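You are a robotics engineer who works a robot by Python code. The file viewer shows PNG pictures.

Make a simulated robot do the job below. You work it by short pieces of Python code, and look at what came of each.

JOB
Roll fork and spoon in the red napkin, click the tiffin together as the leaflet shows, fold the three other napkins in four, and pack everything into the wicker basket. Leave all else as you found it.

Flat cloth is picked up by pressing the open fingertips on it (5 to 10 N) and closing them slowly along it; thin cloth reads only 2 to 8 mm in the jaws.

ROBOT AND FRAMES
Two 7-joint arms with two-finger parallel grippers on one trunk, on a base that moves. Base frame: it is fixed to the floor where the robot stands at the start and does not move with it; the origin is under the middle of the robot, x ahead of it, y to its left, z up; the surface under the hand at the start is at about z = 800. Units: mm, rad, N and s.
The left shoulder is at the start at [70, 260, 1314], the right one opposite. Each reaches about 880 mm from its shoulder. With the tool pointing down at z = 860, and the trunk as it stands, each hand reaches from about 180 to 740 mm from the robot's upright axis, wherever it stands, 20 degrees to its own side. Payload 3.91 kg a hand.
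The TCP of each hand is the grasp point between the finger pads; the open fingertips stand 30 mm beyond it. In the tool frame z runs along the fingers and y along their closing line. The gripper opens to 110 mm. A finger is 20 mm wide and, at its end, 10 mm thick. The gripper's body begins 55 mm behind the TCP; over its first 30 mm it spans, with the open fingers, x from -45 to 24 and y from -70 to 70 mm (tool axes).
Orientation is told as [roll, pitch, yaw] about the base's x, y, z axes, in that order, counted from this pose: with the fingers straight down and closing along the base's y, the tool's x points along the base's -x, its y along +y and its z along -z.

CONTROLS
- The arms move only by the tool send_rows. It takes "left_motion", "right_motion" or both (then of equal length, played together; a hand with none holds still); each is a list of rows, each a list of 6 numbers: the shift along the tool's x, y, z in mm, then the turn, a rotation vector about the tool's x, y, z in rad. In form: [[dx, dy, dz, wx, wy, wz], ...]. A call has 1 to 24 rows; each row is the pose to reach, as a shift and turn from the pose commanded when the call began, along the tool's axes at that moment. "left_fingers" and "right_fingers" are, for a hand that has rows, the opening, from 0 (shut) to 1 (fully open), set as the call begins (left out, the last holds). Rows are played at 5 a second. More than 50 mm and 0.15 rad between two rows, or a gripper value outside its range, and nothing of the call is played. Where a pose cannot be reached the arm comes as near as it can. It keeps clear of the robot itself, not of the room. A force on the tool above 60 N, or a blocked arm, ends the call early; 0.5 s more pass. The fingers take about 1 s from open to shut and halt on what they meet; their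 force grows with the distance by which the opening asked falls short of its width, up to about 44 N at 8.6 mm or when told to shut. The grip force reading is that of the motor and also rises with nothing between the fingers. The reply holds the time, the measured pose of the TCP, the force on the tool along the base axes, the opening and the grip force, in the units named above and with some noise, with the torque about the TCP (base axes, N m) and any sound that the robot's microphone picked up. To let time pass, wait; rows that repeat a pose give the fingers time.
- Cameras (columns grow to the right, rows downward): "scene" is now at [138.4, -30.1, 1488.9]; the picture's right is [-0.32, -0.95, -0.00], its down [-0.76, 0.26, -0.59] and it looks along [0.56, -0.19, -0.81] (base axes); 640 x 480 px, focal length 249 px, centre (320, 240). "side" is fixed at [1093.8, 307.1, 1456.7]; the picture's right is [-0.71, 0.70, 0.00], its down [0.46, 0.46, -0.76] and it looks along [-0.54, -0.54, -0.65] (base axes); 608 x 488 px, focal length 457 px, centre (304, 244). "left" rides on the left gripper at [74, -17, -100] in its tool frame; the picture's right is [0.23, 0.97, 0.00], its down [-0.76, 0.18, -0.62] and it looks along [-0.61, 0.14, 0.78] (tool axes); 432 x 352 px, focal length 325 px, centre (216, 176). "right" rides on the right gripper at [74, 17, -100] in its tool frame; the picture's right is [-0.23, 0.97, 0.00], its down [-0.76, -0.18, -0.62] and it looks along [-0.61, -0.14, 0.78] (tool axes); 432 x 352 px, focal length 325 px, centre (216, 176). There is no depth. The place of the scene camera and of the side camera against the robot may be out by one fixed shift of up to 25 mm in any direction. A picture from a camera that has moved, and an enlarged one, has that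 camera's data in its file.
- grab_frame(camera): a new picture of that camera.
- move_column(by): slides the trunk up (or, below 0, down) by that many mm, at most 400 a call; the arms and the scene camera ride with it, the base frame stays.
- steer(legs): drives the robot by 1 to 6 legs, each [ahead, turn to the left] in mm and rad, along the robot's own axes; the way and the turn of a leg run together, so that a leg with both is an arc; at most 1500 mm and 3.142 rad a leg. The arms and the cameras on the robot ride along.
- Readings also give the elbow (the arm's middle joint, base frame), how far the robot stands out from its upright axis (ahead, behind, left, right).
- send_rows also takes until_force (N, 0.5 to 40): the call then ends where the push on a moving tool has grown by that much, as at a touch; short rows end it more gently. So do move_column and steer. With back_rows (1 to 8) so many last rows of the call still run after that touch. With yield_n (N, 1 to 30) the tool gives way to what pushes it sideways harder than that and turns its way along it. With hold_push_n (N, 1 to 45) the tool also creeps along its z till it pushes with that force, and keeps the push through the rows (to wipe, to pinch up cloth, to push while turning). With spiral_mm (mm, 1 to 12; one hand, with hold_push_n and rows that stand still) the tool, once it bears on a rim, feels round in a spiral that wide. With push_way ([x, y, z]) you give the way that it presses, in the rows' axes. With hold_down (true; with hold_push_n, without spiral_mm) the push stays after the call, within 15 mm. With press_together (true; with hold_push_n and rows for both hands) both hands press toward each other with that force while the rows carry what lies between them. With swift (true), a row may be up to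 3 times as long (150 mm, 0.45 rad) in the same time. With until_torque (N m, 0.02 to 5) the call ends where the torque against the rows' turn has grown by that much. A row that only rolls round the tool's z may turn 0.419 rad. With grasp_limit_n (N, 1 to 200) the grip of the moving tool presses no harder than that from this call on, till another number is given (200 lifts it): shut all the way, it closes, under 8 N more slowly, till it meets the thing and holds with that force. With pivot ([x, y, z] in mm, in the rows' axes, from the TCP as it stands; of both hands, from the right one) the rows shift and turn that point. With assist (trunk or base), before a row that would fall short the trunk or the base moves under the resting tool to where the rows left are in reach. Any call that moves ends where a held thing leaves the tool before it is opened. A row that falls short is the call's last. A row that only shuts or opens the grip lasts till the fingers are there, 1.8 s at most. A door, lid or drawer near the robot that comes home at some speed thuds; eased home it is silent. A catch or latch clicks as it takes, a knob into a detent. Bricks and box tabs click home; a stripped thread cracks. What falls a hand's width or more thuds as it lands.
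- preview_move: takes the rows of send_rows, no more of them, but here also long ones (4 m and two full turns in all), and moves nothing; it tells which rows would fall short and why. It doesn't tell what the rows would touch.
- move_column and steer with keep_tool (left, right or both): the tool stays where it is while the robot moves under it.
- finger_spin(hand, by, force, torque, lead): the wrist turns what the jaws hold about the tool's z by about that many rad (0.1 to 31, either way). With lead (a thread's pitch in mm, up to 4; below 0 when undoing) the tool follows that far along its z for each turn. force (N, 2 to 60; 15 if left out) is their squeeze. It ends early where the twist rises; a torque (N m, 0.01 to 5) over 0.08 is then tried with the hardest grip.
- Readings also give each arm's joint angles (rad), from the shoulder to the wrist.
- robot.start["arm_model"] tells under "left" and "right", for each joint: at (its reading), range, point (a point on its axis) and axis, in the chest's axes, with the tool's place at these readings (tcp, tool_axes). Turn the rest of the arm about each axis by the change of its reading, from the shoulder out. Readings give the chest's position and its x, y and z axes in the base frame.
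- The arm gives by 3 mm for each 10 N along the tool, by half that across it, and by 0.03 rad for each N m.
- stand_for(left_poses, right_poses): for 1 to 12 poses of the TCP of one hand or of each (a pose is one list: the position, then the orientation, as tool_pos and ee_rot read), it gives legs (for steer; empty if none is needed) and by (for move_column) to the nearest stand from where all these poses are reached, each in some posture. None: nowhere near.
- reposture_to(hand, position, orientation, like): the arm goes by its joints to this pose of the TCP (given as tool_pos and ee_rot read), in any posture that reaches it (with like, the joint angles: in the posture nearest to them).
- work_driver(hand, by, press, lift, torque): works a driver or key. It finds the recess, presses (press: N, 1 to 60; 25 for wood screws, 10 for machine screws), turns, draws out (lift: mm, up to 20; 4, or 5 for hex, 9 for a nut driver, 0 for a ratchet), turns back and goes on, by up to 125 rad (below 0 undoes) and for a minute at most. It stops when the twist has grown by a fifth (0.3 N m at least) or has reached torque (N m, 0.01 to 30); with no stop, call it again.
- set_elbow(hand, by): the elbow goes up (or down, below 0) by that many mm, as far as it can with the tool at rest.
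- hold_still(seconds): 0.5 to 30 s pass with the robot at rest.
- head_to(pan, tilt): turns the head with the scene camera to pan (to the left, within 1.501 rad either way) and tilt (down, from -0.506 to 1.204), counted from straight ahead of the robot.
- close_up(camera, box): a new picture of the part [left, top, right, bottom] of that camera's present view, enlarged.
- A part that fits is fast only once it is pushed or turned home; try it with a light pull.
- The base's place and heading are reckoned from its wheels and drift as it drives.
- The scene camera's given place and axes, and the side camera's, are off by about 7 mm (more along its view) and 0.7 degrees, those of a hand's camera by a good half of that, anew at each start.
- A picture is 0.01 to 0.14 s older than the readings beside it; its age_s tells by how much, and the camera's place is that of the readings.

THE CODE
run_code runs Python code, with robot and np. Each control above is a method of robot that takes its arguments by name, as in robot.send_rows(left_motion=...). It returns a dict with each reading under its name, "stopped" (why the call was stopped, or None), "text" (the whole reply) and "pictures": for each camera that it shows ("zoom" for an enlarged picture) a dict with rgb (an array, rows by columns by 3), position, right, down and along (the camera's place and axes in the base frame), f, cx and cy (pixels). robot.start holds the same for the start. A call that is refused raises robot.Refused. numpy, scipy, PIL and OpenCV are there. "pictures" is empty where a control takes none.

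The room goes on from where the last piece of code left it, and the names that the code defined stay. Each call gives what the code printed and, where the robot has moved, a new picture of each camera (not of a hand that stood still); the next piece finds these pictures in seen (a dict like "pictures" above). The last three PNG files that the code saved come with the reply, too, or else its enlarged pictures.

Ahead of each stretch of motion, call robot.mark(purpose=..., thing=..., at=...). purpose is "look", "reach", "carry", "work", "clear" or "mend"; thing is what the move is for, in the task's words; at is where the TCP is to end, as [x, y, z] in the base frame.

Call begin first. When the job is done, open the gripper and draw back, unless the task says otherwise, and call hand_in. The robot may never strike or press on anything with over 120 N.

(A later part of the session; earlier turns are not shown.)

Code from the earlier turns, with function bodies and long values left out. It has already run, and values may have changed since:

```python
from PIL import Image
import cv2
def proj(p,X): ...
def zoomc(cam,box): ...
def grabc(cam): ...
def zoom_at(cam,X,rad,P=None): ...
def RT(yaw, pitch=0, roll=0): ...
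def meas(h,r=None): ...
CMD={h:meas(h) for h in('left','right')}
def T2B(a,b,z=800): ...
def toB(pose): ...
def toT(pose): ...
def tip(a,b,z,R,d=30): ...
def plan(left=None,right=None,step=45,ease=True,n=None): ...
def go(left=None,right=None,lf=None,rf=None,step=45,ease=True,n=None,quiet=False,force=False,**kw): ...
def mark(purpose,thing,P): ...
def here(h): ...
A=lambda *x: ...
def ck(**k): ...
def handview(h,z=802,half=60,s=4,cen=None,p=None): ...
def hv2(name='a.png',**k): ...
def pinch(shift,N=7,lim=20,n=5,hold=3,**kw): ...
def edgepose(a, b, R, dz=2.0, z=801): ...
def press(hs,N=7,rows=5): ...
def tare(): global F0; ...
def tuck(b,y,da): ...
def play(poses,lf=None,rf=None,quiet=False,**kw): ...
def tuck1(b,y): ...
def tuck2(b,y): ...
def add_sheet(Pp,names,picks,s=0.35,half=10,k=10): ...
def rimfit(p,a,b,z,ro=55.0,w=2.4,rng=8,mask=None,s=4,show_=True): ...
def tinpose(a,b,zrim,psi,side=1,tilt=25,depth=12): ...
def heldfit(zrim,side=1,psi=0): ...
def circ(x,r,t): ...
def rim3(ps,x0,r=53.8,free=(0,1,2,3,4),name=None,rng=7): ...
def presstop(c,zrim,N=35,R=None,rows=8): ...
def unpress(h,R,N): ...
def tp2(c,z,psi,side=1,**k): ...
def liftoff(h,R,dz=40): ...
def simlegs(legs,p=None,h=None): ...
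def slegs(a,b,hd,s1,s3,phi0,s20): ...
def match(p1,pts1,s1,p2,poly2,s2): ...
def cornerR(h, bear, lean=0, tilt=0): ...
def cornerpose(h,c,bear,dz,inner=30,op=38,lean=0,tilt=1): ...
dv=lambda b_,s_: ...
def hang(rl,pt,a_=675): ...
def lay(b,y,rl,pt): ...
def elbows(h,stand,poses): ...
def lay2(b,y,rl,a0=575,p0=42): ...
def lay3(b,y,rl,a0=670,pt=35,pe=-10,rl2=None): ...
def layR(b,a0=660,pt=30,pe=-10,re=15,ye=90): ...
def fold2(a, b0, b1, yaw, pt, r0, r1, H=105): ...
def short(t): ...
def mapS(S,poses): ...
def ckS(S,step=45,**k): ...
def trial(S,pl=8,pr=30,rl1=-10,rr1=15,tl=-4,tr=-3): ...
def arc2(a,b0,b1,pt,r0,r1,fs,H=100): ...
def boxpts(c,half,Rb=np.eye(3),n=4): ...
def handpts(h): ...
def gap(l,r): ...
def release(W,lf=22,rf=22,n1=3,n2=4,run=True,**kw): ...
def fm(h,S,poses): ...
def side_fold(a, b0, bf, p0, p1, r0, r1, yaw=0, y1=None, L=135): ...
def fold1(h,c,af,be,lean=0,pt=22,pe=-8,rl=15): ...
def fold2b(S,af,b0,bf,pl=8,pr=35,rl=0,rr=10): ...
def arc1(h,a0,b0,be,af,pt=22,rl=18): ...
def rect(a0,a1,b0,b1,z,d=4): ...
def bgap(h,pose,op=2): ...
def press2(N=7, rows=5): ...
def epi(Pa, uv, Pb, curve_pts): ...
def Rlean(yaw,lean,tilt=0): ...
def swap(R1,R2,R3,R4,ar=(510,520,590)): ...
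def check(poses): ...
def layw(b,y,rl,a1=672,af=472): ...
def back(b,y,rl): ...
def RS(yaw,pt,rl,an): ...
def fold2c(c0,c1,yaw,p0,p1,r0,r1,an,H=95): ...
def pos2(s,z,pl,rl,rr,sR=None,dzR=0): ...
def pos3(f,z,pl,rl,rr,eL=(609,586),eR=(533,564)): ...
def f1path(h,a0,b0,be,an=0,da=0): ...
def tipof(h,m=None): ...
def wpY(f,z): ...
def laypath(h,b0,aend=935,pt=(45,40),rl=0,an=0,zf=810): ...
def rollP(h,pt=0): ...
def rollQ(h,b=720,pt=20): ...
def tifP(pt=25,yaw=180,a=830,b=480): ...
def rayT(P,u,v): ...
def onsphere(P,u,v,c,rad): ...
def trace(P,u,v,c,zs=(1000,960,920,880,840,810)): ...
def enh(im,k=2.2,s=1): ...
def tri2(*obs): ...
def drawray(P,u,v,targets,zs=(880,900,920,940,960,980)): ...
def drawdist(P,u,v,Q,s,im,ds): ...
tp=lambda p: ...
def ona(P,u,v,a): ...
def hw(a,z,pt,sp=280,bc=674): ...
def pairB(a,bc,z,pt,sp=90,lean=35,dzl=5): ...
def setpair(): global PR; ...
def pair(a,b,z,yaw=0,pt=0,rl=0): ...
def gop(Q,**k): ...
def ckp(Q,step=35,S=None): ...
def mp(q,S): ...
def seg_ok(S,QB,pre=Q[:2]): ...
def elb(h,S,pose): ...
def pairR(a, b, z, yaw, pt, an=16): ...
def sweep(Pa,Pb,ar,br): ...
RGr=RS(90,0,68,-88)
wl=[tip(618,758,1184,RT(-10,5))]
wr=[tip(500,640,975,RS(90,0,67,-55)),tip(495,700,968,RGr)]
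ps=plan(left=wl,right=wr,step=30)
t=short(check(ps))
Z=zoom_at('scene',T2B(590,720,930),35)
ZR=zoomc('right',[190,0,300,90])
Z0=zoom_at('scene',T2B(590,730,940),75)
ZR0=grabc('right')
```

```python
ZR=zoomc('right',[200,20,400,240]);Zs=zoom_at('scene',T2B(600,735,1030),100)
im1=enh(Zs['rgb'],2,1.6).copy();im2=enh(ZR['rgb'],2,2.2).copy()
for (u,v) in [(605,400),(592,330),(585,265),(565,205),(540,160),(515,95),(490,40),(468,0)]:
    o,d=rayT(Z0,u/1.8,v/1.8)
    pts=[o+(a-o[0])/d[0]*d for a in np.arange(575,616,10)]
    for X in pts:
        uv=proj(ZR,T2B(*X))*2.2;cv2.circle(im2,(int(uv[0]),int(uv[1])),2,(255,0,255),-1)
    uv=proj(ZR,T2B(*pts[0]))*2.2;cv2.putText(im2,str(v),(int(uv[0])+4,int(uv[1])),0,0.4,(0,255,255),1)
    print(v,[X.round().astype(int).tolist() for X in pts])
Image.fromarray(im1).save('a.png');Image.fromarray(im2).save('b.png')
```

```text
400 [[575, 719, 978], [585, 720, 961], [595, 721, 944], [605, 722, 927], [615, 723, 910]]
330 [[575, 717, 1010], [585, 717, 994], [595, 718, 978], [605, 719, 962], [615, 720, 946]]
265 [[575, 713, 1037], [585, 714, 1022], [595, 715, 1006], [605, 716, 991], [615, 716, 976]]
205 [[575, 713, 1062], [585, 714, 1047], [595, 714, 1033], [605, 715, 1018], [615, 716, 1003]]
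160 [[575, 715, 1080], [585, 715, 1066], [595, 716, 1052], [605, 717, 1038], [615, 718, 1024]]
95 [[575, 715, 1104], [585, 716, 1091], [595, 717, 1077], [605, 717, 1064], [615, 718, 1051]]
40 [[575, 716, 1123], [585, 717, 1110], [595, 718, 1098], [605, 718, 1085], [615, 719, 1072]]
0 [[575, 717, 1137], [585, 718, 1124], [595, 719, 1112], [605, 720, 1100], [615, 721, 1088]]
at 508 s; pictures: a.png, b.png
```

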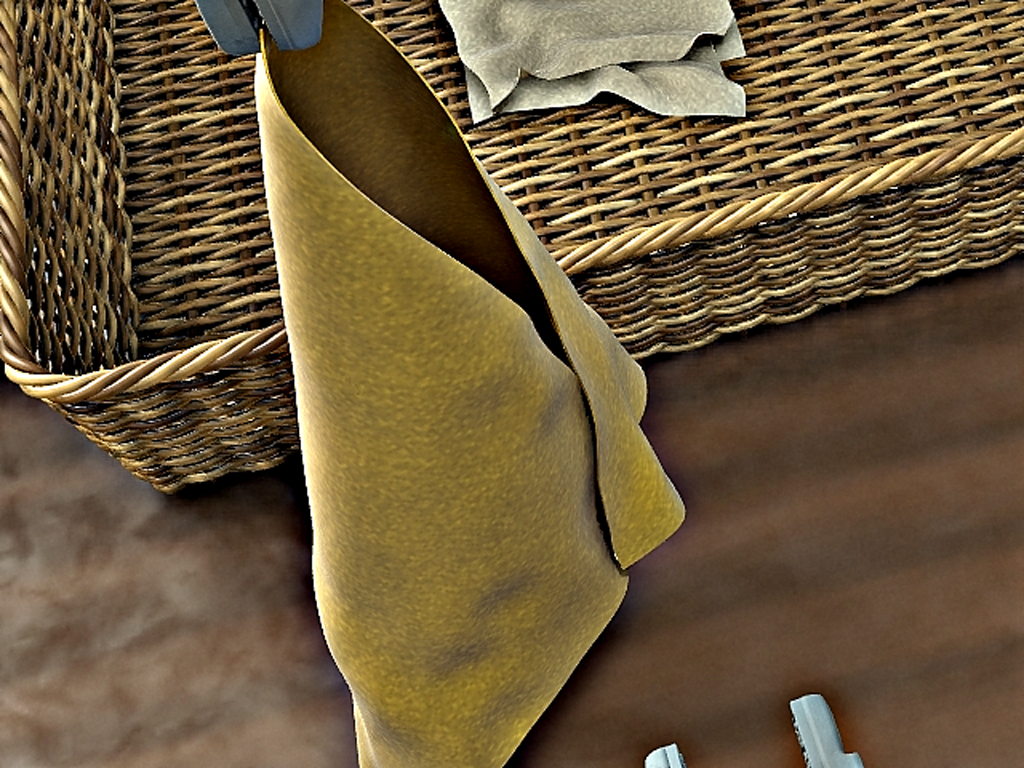

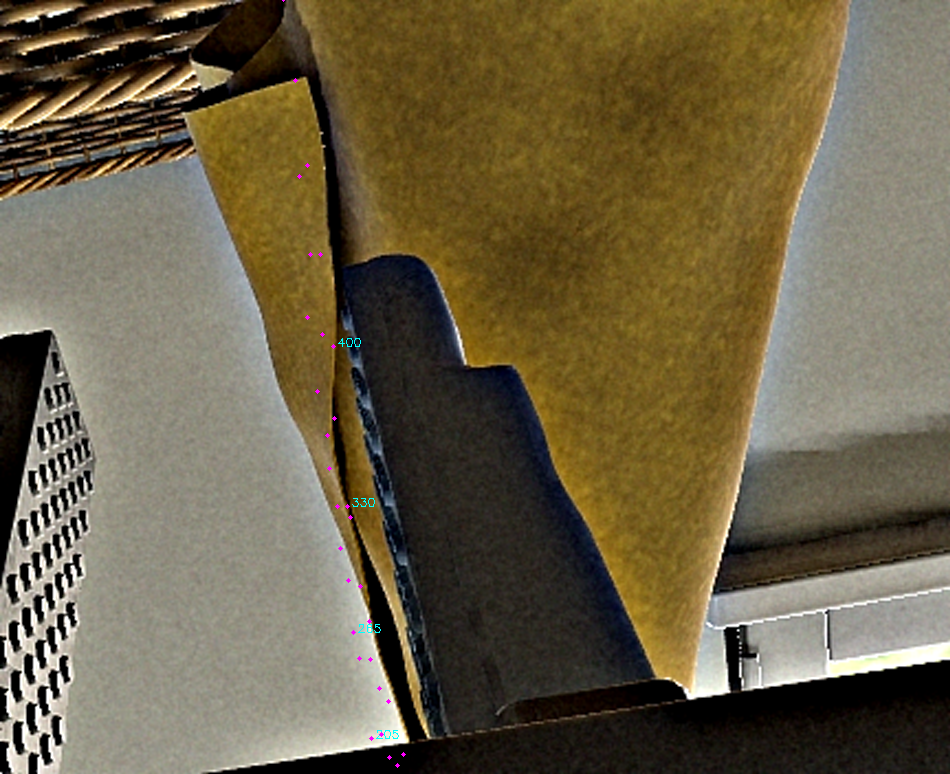

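```python
RGr=RS(90,0,70,-90);d=RGr[:,2]
tg=A(638,715,1105)
W1=[tip(*(tg-75*d),RGr)]
full=W1+[tip(*tg,RGr),tip(632,692,1060,RGr),tip(620,685,990,RGr),tip(610,688,936,RGr)]
print(short(check(plan(right=full,step=30))),[gap(CMD['left'],toB(w)) for w in full])
if short(check(plan(right=full,step=30)))=='OK':
    mark('mend','yellow napkin',W1[0][0])
    r=go(right=W1,rf=22,step=35)
    Z=zoom_at('scene',T2B(600,725,1100),70);Image.fromarray(enh(Z['rgb'],2,1.6)).save('a.png')
    ZR=grabc('right');ZL=grabc('left');Image.fromarray(np.hstack([enh(ZL['rgb'],1.6,1.5),enh(ZR['rgb'],1.6,1.5)])).save('b.png')
```

```text
r:3, 4, 5, 6,  the arm would meet the robot 30.0 [57.5, 37.6, 71.8, 136.4, 188.1]
at 508 s; pictures: scene, side
```

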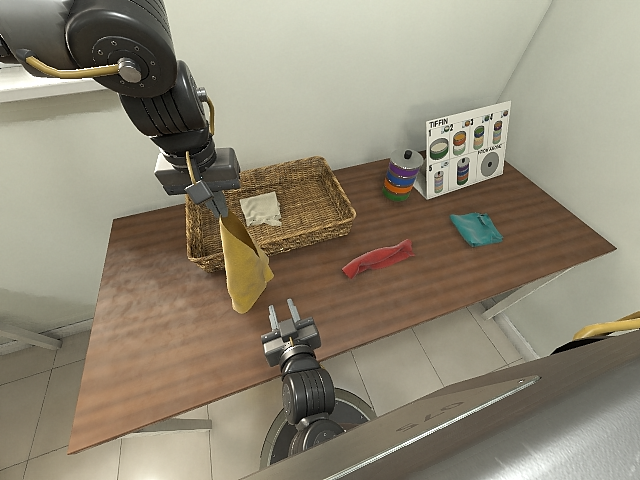

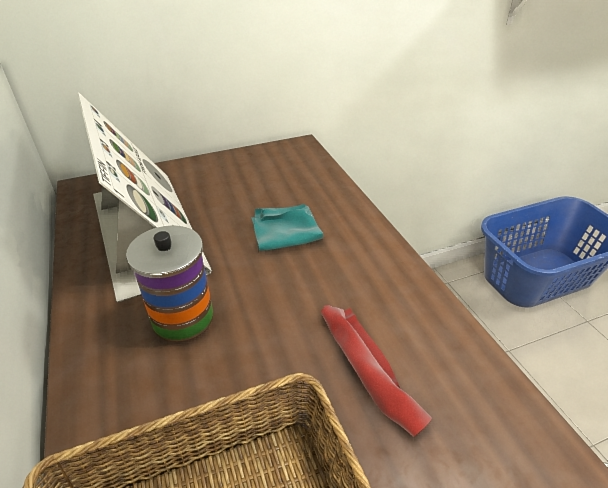

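```python
for th in (0,10,20,30):
    out=[]
    for rl in (60,70,80,90):
        R_=RS(90,0,rl,th-90);d=R_[:,2]
        full=[tip(*(tg-75*d),R_),tip(*tg,R_),tip(632,692,1060,R_),tip(620,685,990,R_),tip(610,688,936,R_)]
        out.append((rl,short(check(plan(right=full,step=30)))[:14]))
    print(th,out)
```

```text
0 [(60, 'r:2, 3, 4, 5, '), (70, 'r:3, 4, 5, 6, '), (80, 'r:3, 4, 5, 6, '), (90, 'OK')]
10 [(60, 'r:3, 4, 5, 6, '), (70, 'r:4, 5, 6, 7, '), (80, 'r:5 the arm wo'), (90, 'OK')]
20 [(60, 'r:4, 5, 6, 7, '), (70, 'r:4, 5, 6, 7, '), (80, 'OK'), (90, 'OK')]
30 [(60, 'r:4, 5, 6, 7, '), (70, 'r:5, 6, 7 the '), (80, 'OK'), (90, 'OK')]
at 508 s; pictures: scene, side
```

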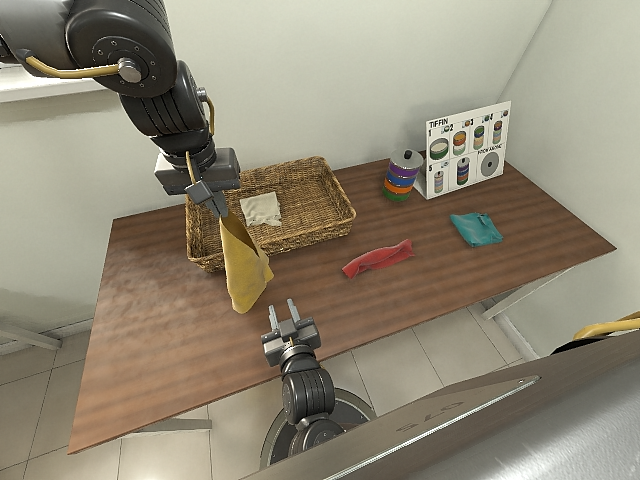

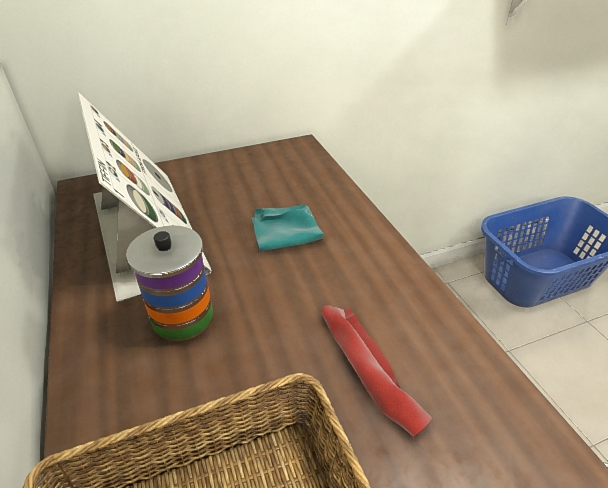

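```python
RGr=RS(90,0,90,-84);d=RGr[:,2]
tg=A(638,717,1108)
W1=[tip(*(tg-75*d),RGr)]
mark('mend','yellow napkin',W1[0][0])
r=go(right=W1,rf=22,step=35)
Z=zoom_at('scene',T2B(600,725,1100),70);Image.fromarray(enh(Z['rgb'],2,1.6)).save('a.png')
ZR=grabc('right');ZL=grabc('left');Image.fromarray(np.hstack([enh(ZL['rgb'],1.6,1.5),enh(ZR['rgb'],1.6,1.5)])).save('b.png')
```

```text
right T [ 534.2  705.7 1108.3] zdir [1.0, 0.1, -0.0] open 21.8 grip 0.1 F [-0.   0.3 -0.3] q [0.01, -0.04, -1.17, 2.04, 1.13, -0.24, -0.46] elb [ 184.  487. 1006.]
t 509.8 chest z 1382.3 stopped None ["right joints allow a turn about the tool's z of: [2.967, -2.443]"]
at 511 s; pictures: scene, right, side, a.png, b.png
```

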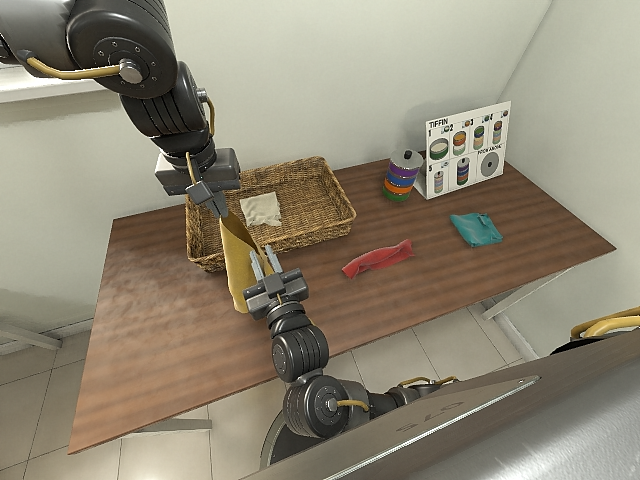

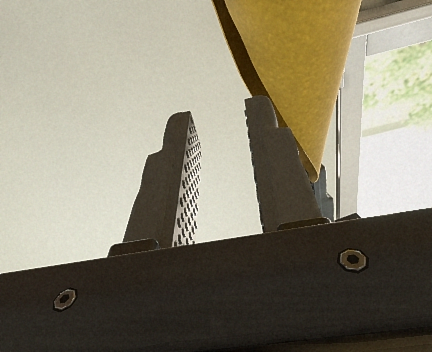

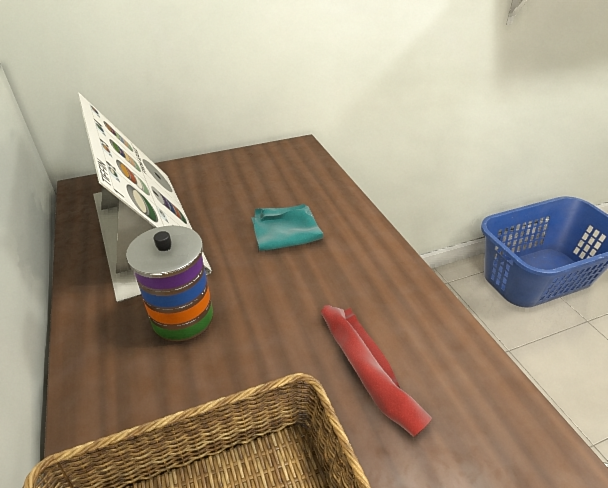

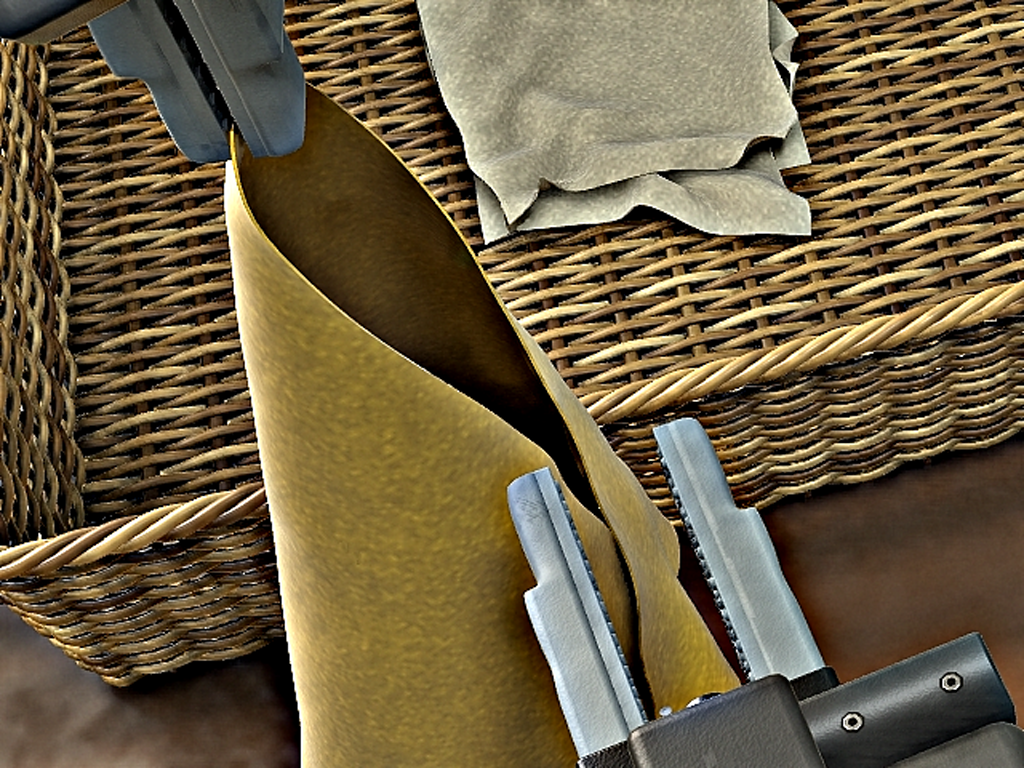

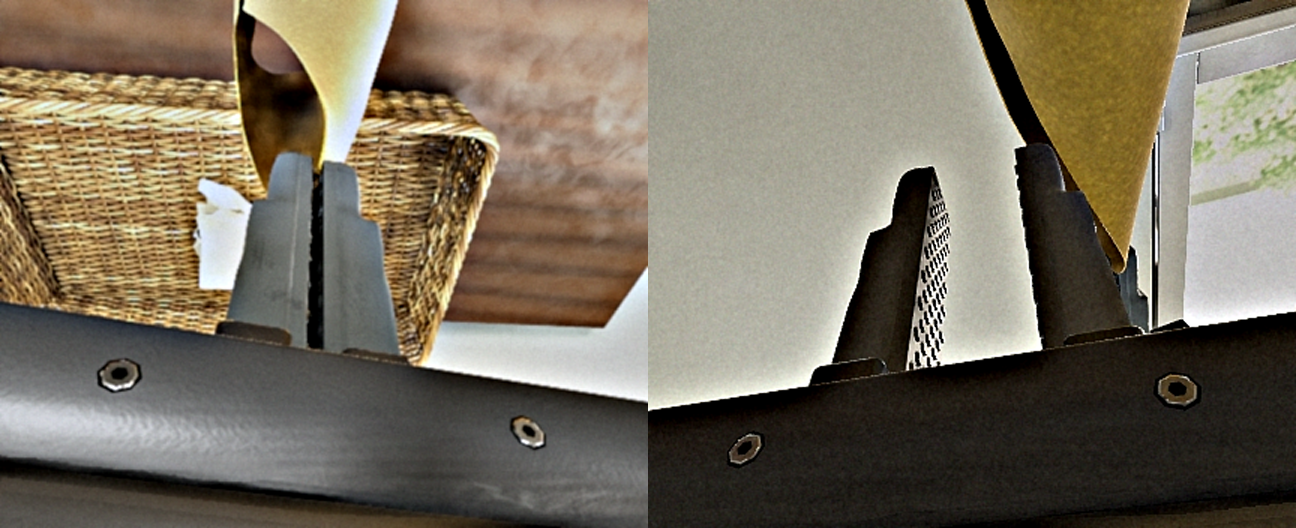

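```python
def dpoly(p,poly):
    P=np.array(poly,float);A_,B_=P[:-1],P[1:];t=np.clip(((p-A_)*(B_-A_)).sum(1)/((B_-A_)**2).sum(1),0,1);return np.linalg.norm(A_+t[:,None]*(B_-A_)-p,axis=1).min()
def fitedge(pts,views):
    for u,v in pts:
        o,d=rayT(Z,u/1.6,v/1.6);res=[]
        for a in np.arange(560,670,2.):
            X=o+(a-o[0])/d[0]*d;e=[dpoly(proj(P,T2B(*X))*1.5,poly) for P,poly in views];res.append((sum(x*x for x in e),X,e))
        res.sort(key=lambda t:t[0]);ok=[r_[1][0] for r_ in res if r_[0]<res[0][0]+12]
        print((u,v),res[0][1].round(),np.round(res[0][2],1),'a range',min(ok),max(ok))
outR=[(320,0),(332,45),(352,95),(375,143),(420,215),(465,270)];outL=[(240,-10),(234,30),(238,90),(248,150),(265,195)]
inR=[(337,0),(365,62),(395,135),(435,205),(472,272)];inL=[(245,8),(275,35),(300,62),(318,95),(325,130),(322,165)]
print('outer');fitedge([(380,135),(440,205),(485,275),(530,355),(570,435)],[(ZR,outR),(ZL,outL)])
print('inner');fitedge([(250,215),(310,285),(390,345),(470,395),(540,450)],[(ZR,inR),(ZL,inL)])
```

```text
outer
(380, 135) [ 640.  737. 1148.] [0.2 3.3] a range 638.0000000000001 642.0
(440, 205) [ 638.  730. 1124.] [2.2 1.6] a range 634.0000000000001 640.0
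(485, 275) [ 630.  725. 1105.] [1.6 1.9] a range 628.0 632.0
(530, 355) [ 622.  721. 1082.] [1.6 1.5] a range 620.0 626.0
(570, 435) [ 606.  717. 1067.] [6.  8.5] a range 606.0 608.0
inner
(250, 215) [ 594.  760. 1181.] [6.7 1.2] a range 594.0 594.0
(310, 285) [ 586.  754. 1166.] [3.  6.8] a range 586.0 588.0
(390, 345) [ 588.  744. 1139.] [2.4 6.4] a range 588.0 590.0
(470, 395) [ 594.  734. 1108.] [2.3 1.1] a range 592.0 594.0
(540, 450) [ 602.  724. 1070.] [0.4 2.5] a range 602.0 604.0000000000001
at 511 s; pictures: none, as the robot has not moved
```

```python
RGr=RS(90,0,90,35-90);d=RGr[:,2]
tg=A(651,734,1113)
W1=[tip(*(tg-78*d),RGr),tip(*(tg-40*d),RGr),tip(*tg,RGr)]
t=short(check(plan(right=W1,step=30)));print(t,[gap(CMD['left'],toB(w)) for w in W1],W1[0][0])
if t=='OK':
    mark('mend','yellow napkin',W1[-1][0])
    r=go(right=W1,step=30)
    Z=zoom_at('scene',T2B(610,725,1080),80);Image.fromarray(enh(Z['rgb'],2,1.6)).save('a.png')
    ZR=grabc('right');ZL=grabc('left');Image.fromarray(np.hstack([enh(ZL['rgb'],1.6,1.5),enh(ZR['rgb'],1.6,1.5)])).save('b.png')
```

```text
OK [79.4, 64.8, 62.8] [ 562.5  672.1 1113. ]
right T [ 626.7  716.8 1112.5] zdir [0.82, 0.57, -0.0] open 21.8 grip 0.1 F [-0.2  0.7 -0.3] q [0.46, 0.35, -1.2, 1.95, 0.52, -0.48, 0.37] elb [ 338.  340. 1059.]
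t 513.2 chest z 1381.8 stopped None ["right joints allow a turn about the tool's z of: [2.967, -3.491]"]
at 513 s; pictures: scene, right, side, a.png, b.png
```

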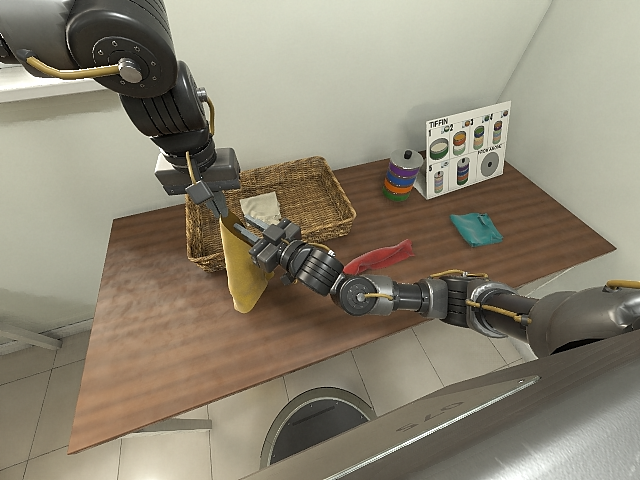

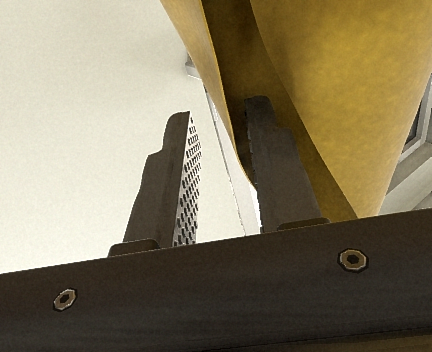

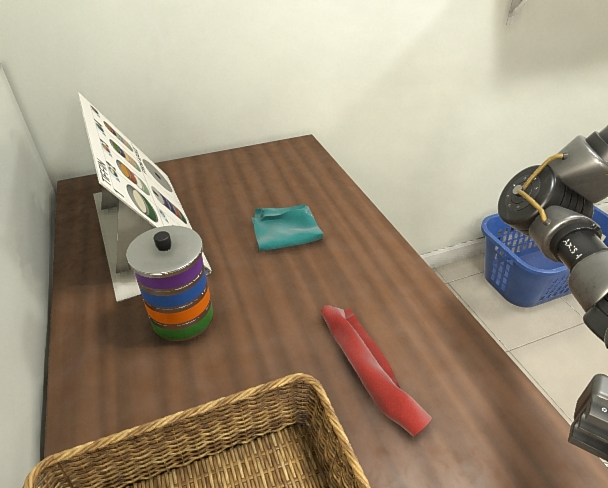

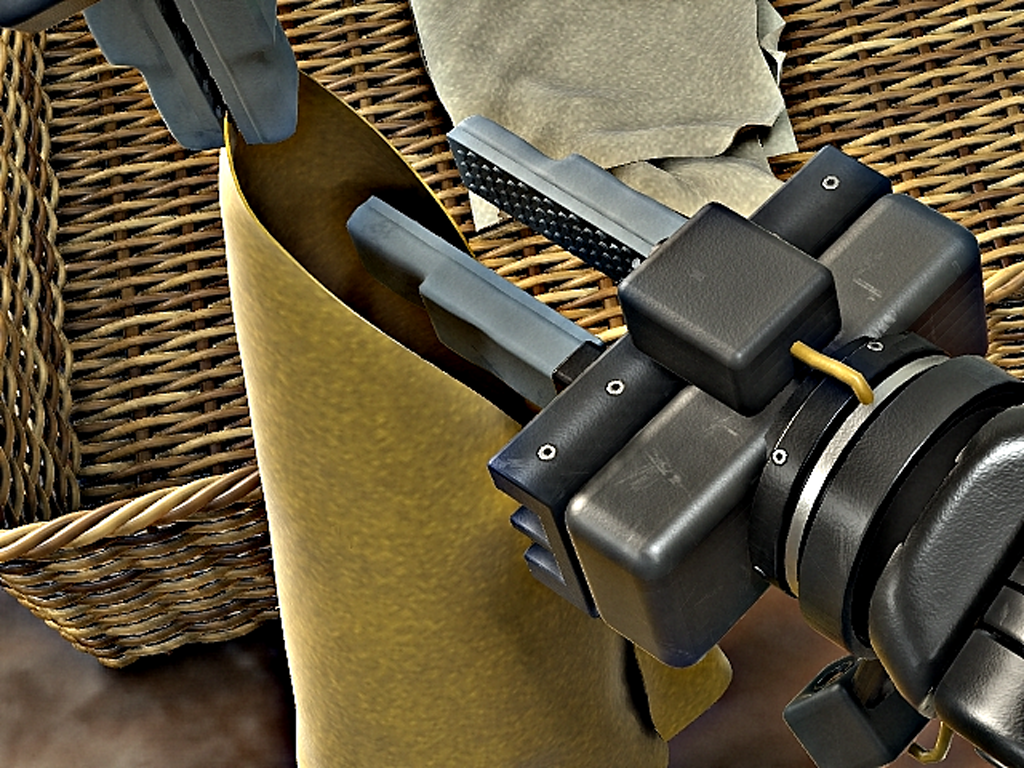

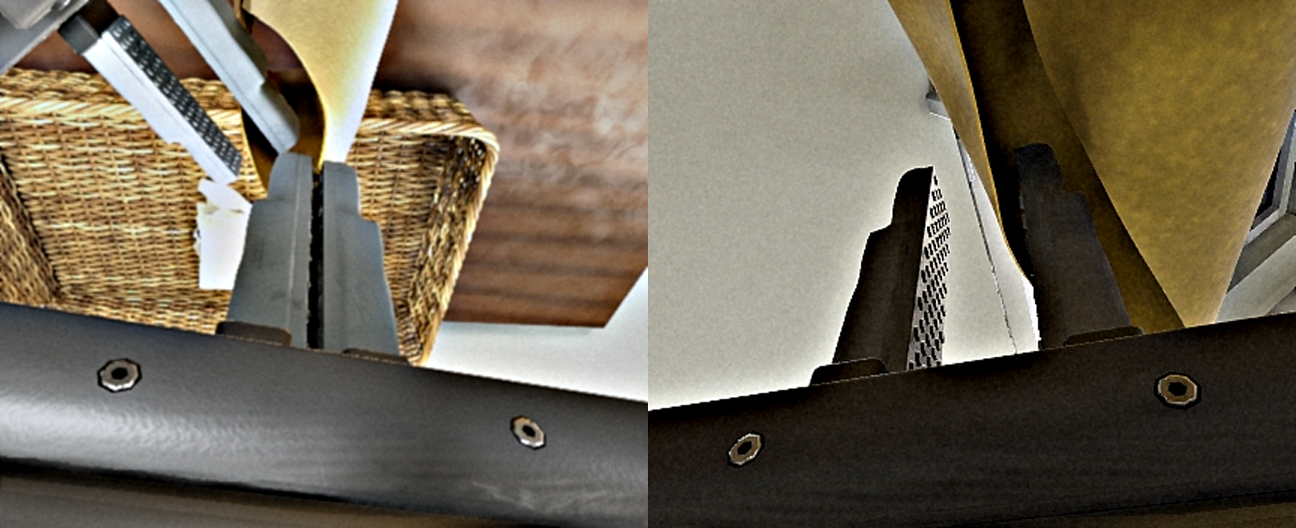

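```python
Rt=lambda th,rl=90:RS(90,0,rl,th-90)
W1=[tip(648,718,1088,Rt(31)),tip(638,699,1040,Rt(25)),tip(626,688,990,Rt(19,87))]
t=short(check(plan(right=W1,step=18)));print(t)
if t=='OK':
    mark('mend','yellow napkin',W1[-1][0])
    r=go(right=W1,step=18)
    Z=zoom_at('scene',T2B(610,715,990),80);Image.fromarray(enh(Z['rgb'],2,1.6)).save('a.png')
    ZR=grabc('right');ZL=grabc('left');Image.fromarray(np.hstack([enh(ZL['rgb'],1.6,1.5),enh(ZR['rgb'],1.6,1.5)])).save('b.png')
```

```text
OK
right T [597.5 678.4 991.3] zdir [0.95, 0.32, -0.05] open 21.8 grip 0.1 F [ 0.1  0.6 -0.4] q [0.2, 0.25, -1.2, 1.72, 0.83, -0.25, 0.19] elb [ 253.  377. 1018.]
t 515.7 chest z 1382.2 stopped None ["right joints allow a turn about the tool's z of: [3.142, -3.491]"]
at 516 s; pictures: scene, right, side, a.png, b.png
```

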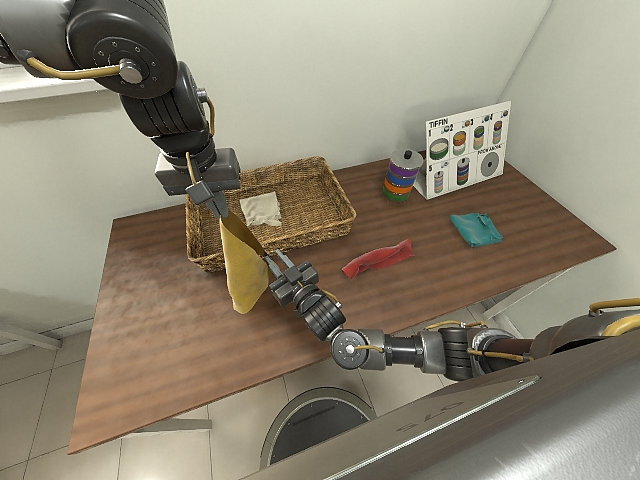

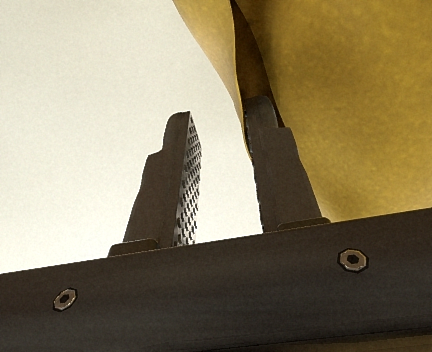

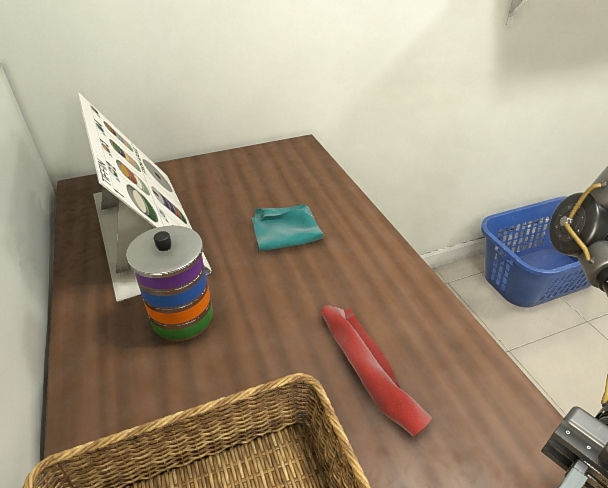

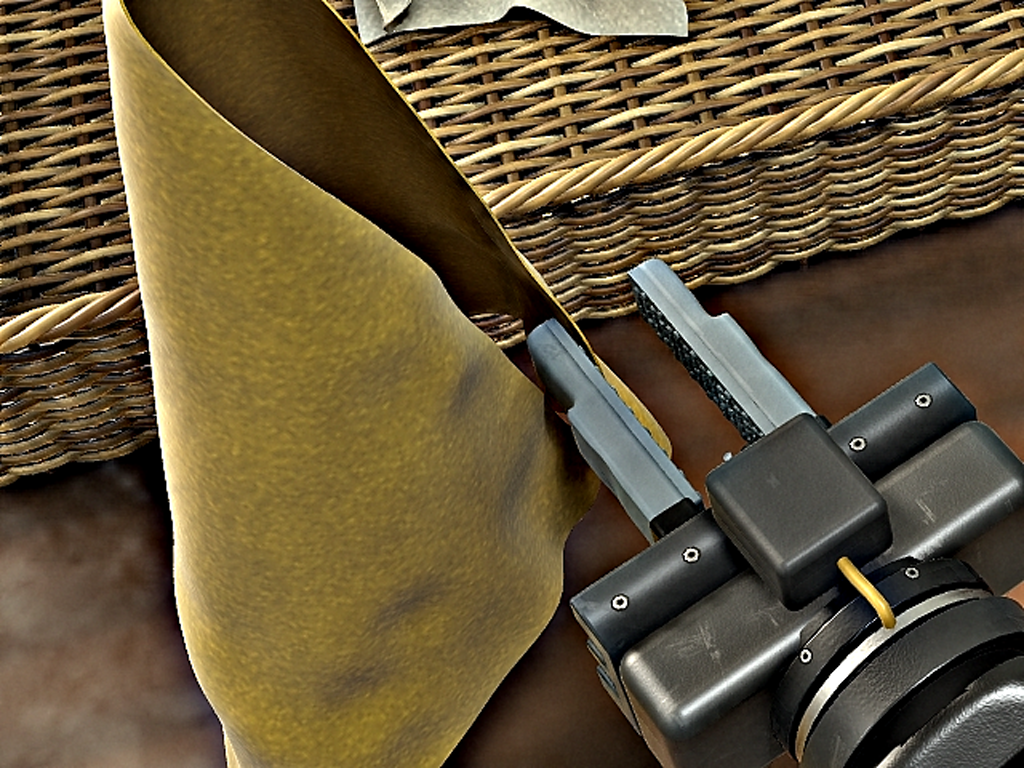

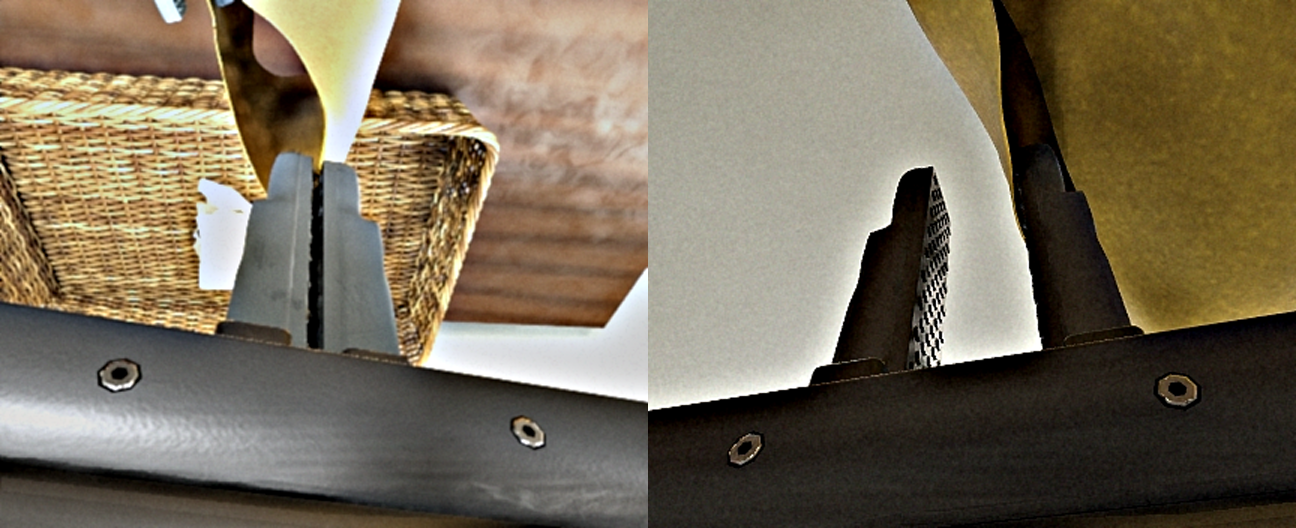

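```python
W1=[tip(620,683,946,Rt(13,83))]
mark('mend','yellow napkin',W1[-1][0])
r=go(right=W1,step=16)
Z=zoom_at('scene',T2B(610,700,950),40);Image.fromarray(enh(Z['rgb'],2,1.6)).save('a.png')
ZR=zoomc('right',[130,0,330,200]);Image.fromarray(enh(ZR['rgb'],1.8,2)).save('b.png')
```

```text
right T [590.8 676.6 950.2] zdir [0.97, 0.22, -0.12] open 21.8 grip 0.0 F [ 0.2  0.5 -0.5] q [0.14, 0.17, -1.17, 1.6, 0.9, -0.24, 0.18] elb [ 233.  407. 1010.]
t 517.1 chest z 1382.2 stopped None ["right joints allow a turn about the tool's z of: [3.142, -3.491]"]
at 517 s; pictures: scene, right, side, a.png, b.png
```

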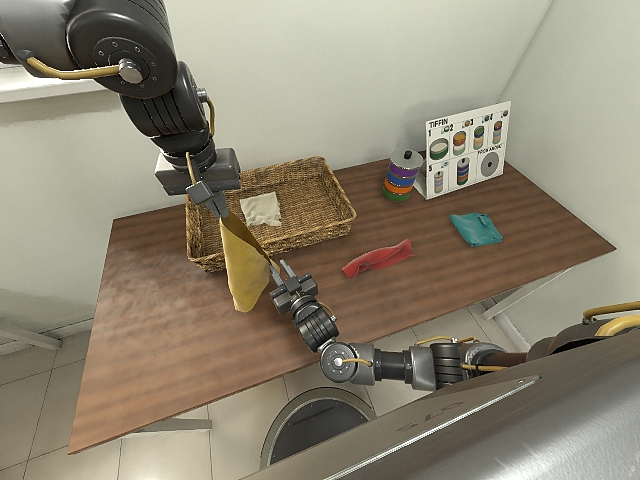

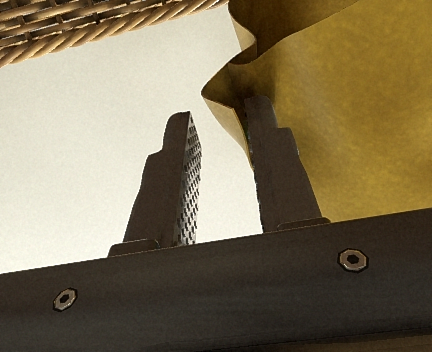

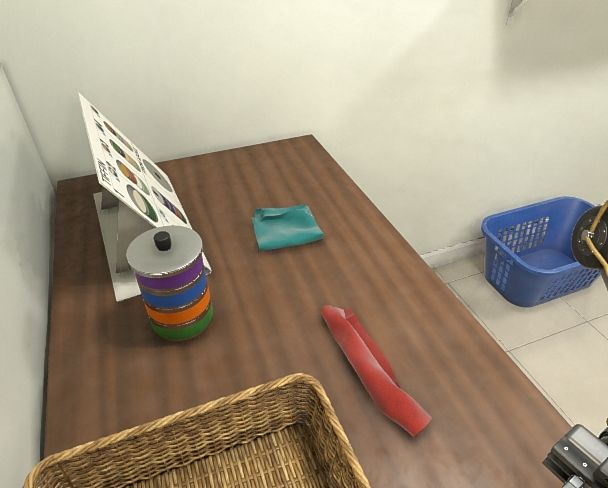

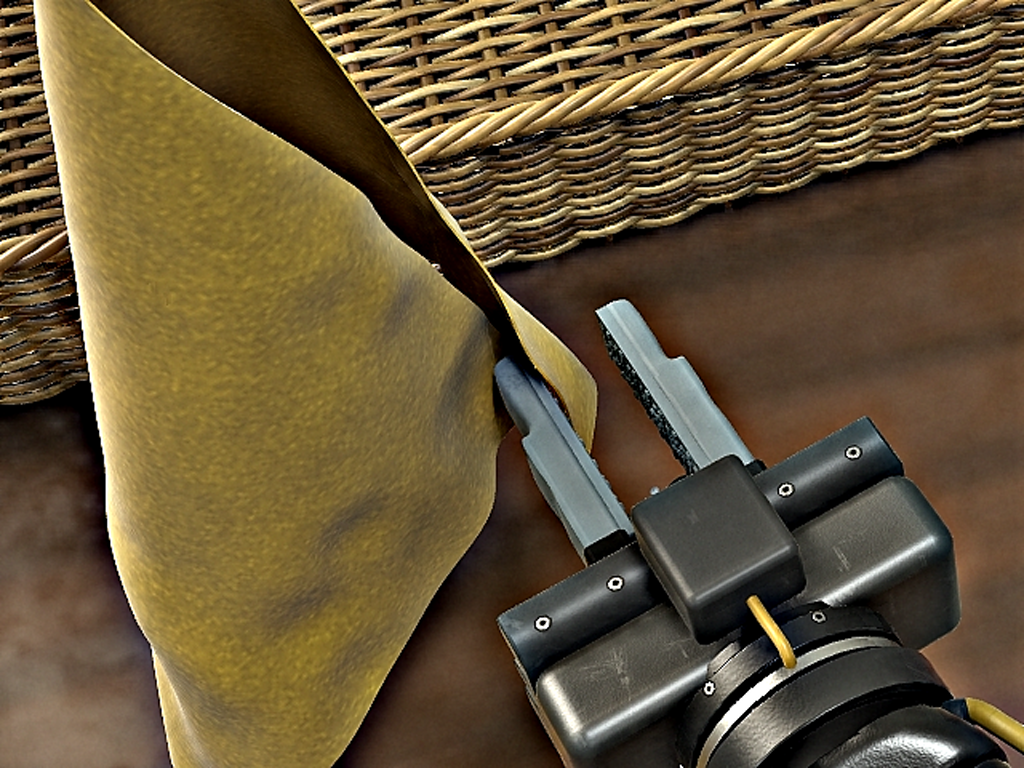

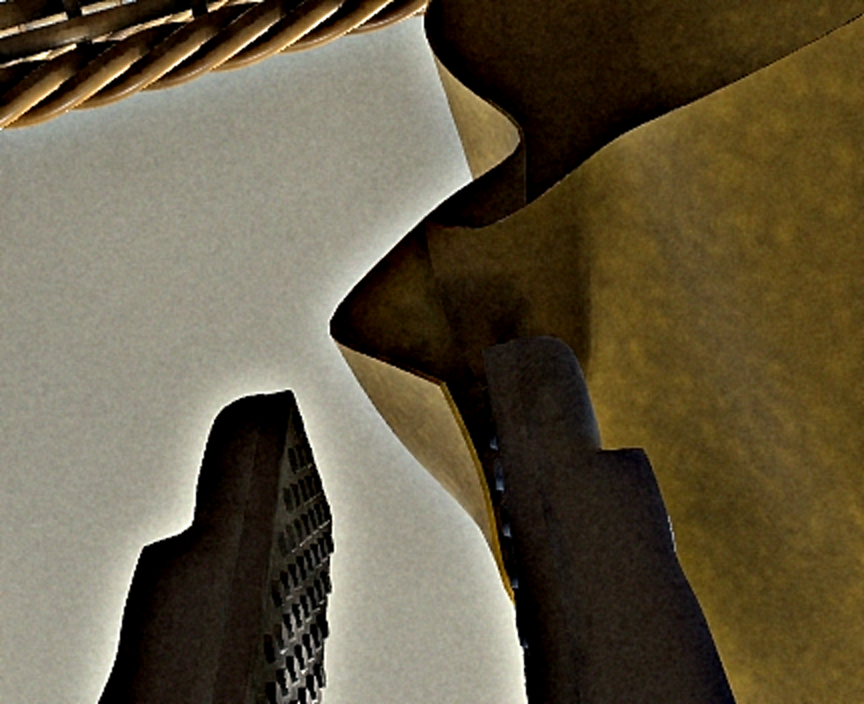

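```python
p,R=toT(meas('right'));t0=tipof('right')
for nm,a_,b_ in [('corner',(592,455),(445,382)),('turn',(597,385),(331,325))]:
    X=tri2((Z,a_[0]/1.6,a_[1]/1.6),(ZR,b_[0]/2,b_[1]/2));print(nm,X,(R.T@(X[0]-t0)).round(1))
o,d=rayT(ZR,445/2,382/2)
for s in (105,115,125,135): print(s,(R.T@(o+s*d-t0)).round(1))
o,d=rayT(ZR,428/2,228/2)
for s in (135,145,155,165): print('inner',s,(R.T@(o+s*d-t0)).round(1))
```

```text
corner (array([591.4, 684.3, 930.1]), [1.1, 1.1]) [ 19.7   7.4 -25.3]
turn (array([614.8, 677. , 928.5]), [0.9, 0.9]) [18.8 -4.9 -4.1]
105 [ 23.    8.8 -31.7]
115 [ 18.5   8.3 -22.7]
125 [ 14.    7.7 -13.8]
135 [ 9.5  7.2 -4.9]
inner 135 [25.   8.6  1.8]
inner 145 [21.7  8.2 11.2]
inner 155 [18.3  7.7 20.6]
inner 165 [15.   7.3 30. ]
at 517 s; pictures: none, as the robot has not moved
```

```python
R=here('right')[1];tg=tipof('right')+R@A(12,0,-4)
mark('mend','yellow napkin',tip(*tg,R)[0])
go(right=[tip(*tg,R)],n=1,quiet=True)
r=play({'right':[CMD['right']]*2},rf=0,grasp_limit_n=40)
Z=zoom_at('scene',T2B(610,700,950),40);Image.fromarray(enh(Z['rgb'],2,1.4)).save('a.png')
ZR=zoomc('right',[130,0,330,200]);Image.fromarray(enh(ZR['rgb'],1.8,2)).save('b.png')
```

```text
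right T [585.7 675.  938.6] zdir [0.97, 0.22, -0.12] open 1.6 grip 44.4 F [ 0.1  0.8 -0.2] q [0.13, 0.17, -1.17, 1.57, 0.9, -0.2, 0.2] elb [ 228.  408. 1009.]
t 518.9 chest z 1382.2 stopped None ["right joints allow a turn about the tool's z of: [3.142, -3.491]"]
at 519 s; pictures: scene, right, side, a.png, b.png
```

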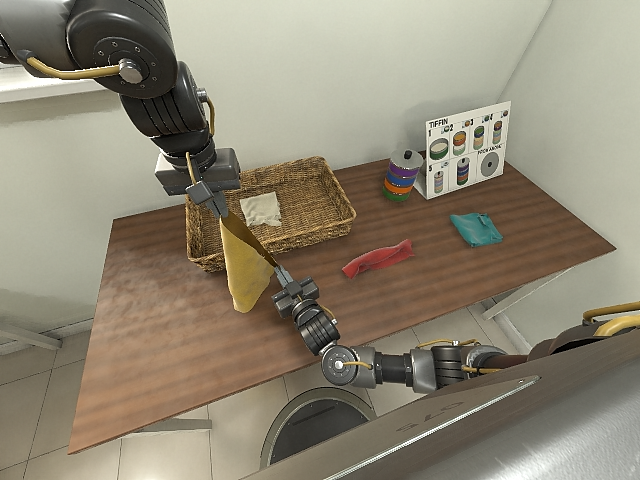

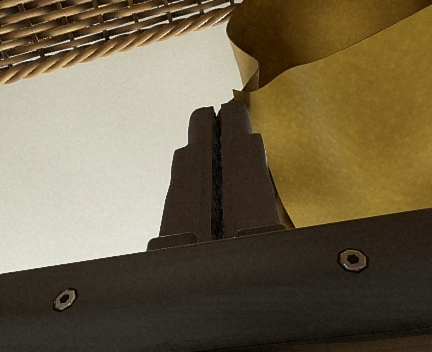

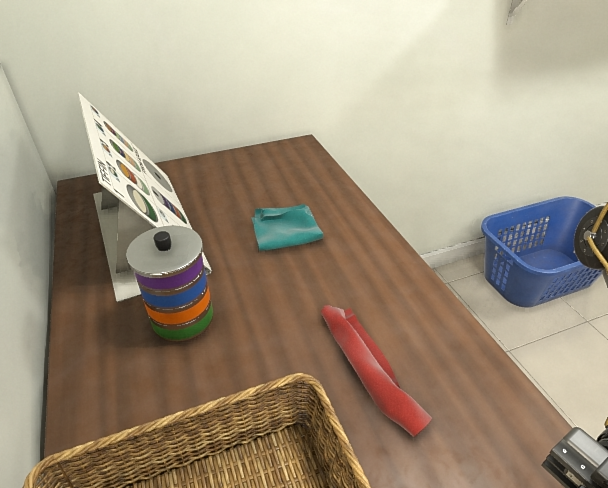

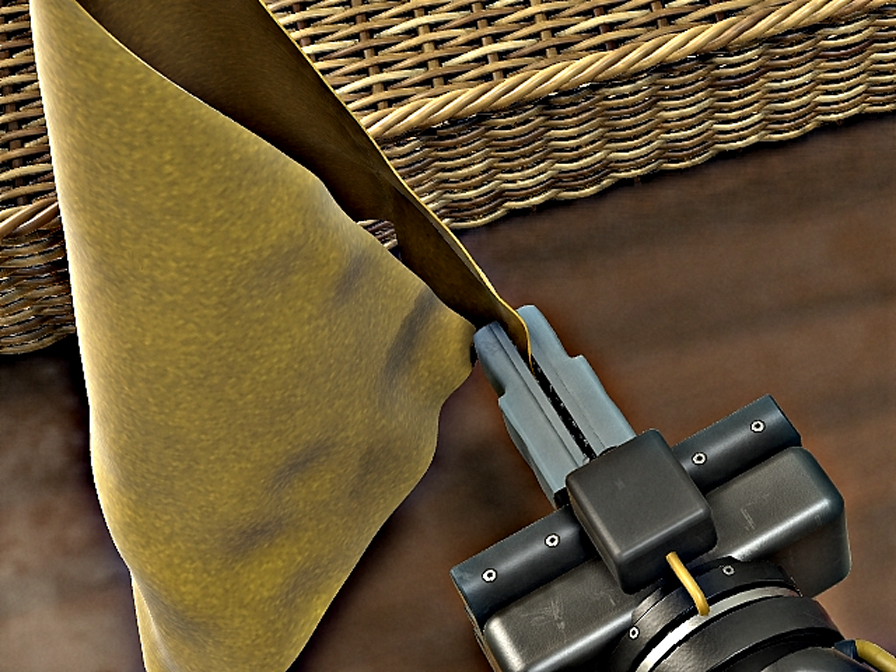

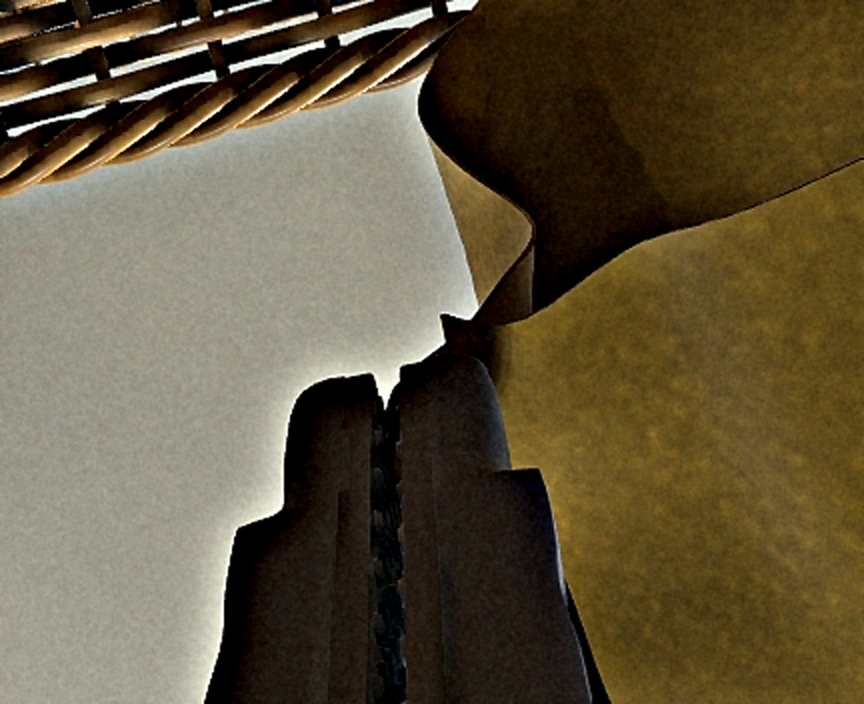

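```python
wl=[tip(625,840,1170,RS(-90,6,-10,50)),tip(635,930,1140,RS(-90,10,-22,18)),tip(640,985,1108,RT(-90,12,-30))]
wr=[tip(605,700,960,RS(90,0,68,-52)),tip(625,705,1025,RS(90,5,38,-20)),tip(640,716,1105,RT(90,12,8))]
ps=plan(left=wl,right=wr,step=30);t=short(check(ps))
print(t,[(int(np.linalg.norm(tp(l)-tp(r))),int(gap(l,r))) for l,r in zip(ps['left'],ps['right'])])
```

```text
OK [(259, 213), (257, 210), (254, 207), (251, 205), (248, 204), (246, 204), (244, 202), (242, 199), (240, 196), (238, 194), (236, 192), (236, 193), (236, 195), (237, 198), (239, 201), (242, 205), (246, 211), (250, 218), (256, 226), (264, 233), (269, 237)]
at 519 s; pictures: scene, side
```

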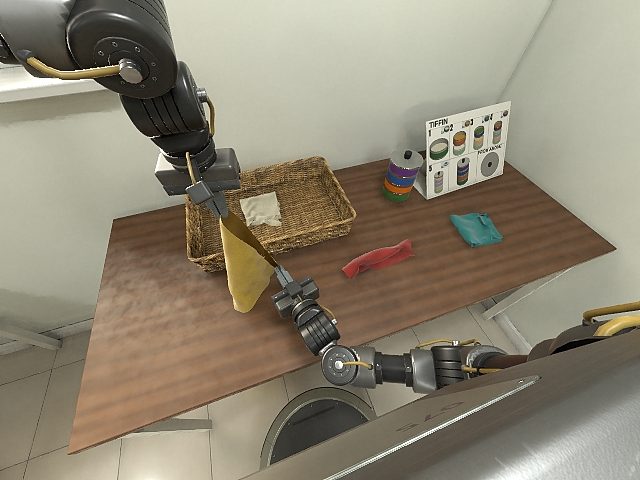

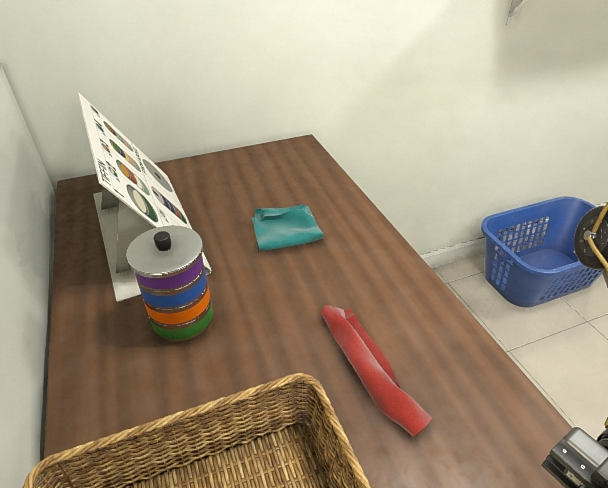

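```python
mark('mend','yellow napkin',wr[-1][0])
r=play(ps)
Z=zoom_at('scene',T2B(640,850,980),170);Image.fromarray(enh(Z['rgb'],1.5,1.8)).save('a.png')
```

```text
left T [ 634.6 1000.8 1133.2] zdir [0.21, -0.49, -0.85] open 1.6 grip 43.9 F [-0.5 -1.   0.4] q [1.84, 1.0, -2.08, 1.87, -0.72, 0.22, 0.99] elb [ 393. 1265. 1428.]
right T [ 634.   712.6 1134.5] zdir [0.21, 0.14, -0.97] open 1.6 grip 44.0 F [-0.3  0.6 -0.2] q [1.67, 0.07, -1.68, 1.6, -1.32, -0.1, 1.56] elb [ 545.  447. 1417.]
t 524.7 chest z 1381.0 stopped None ["left joints allow a turn about the tool's z of: [4.014, -2.094]", "right joints allow a turn about the tool's z of: [1.396, -4.887]"]
at 525 s; pictures: scene, right, left, side, a.png
```

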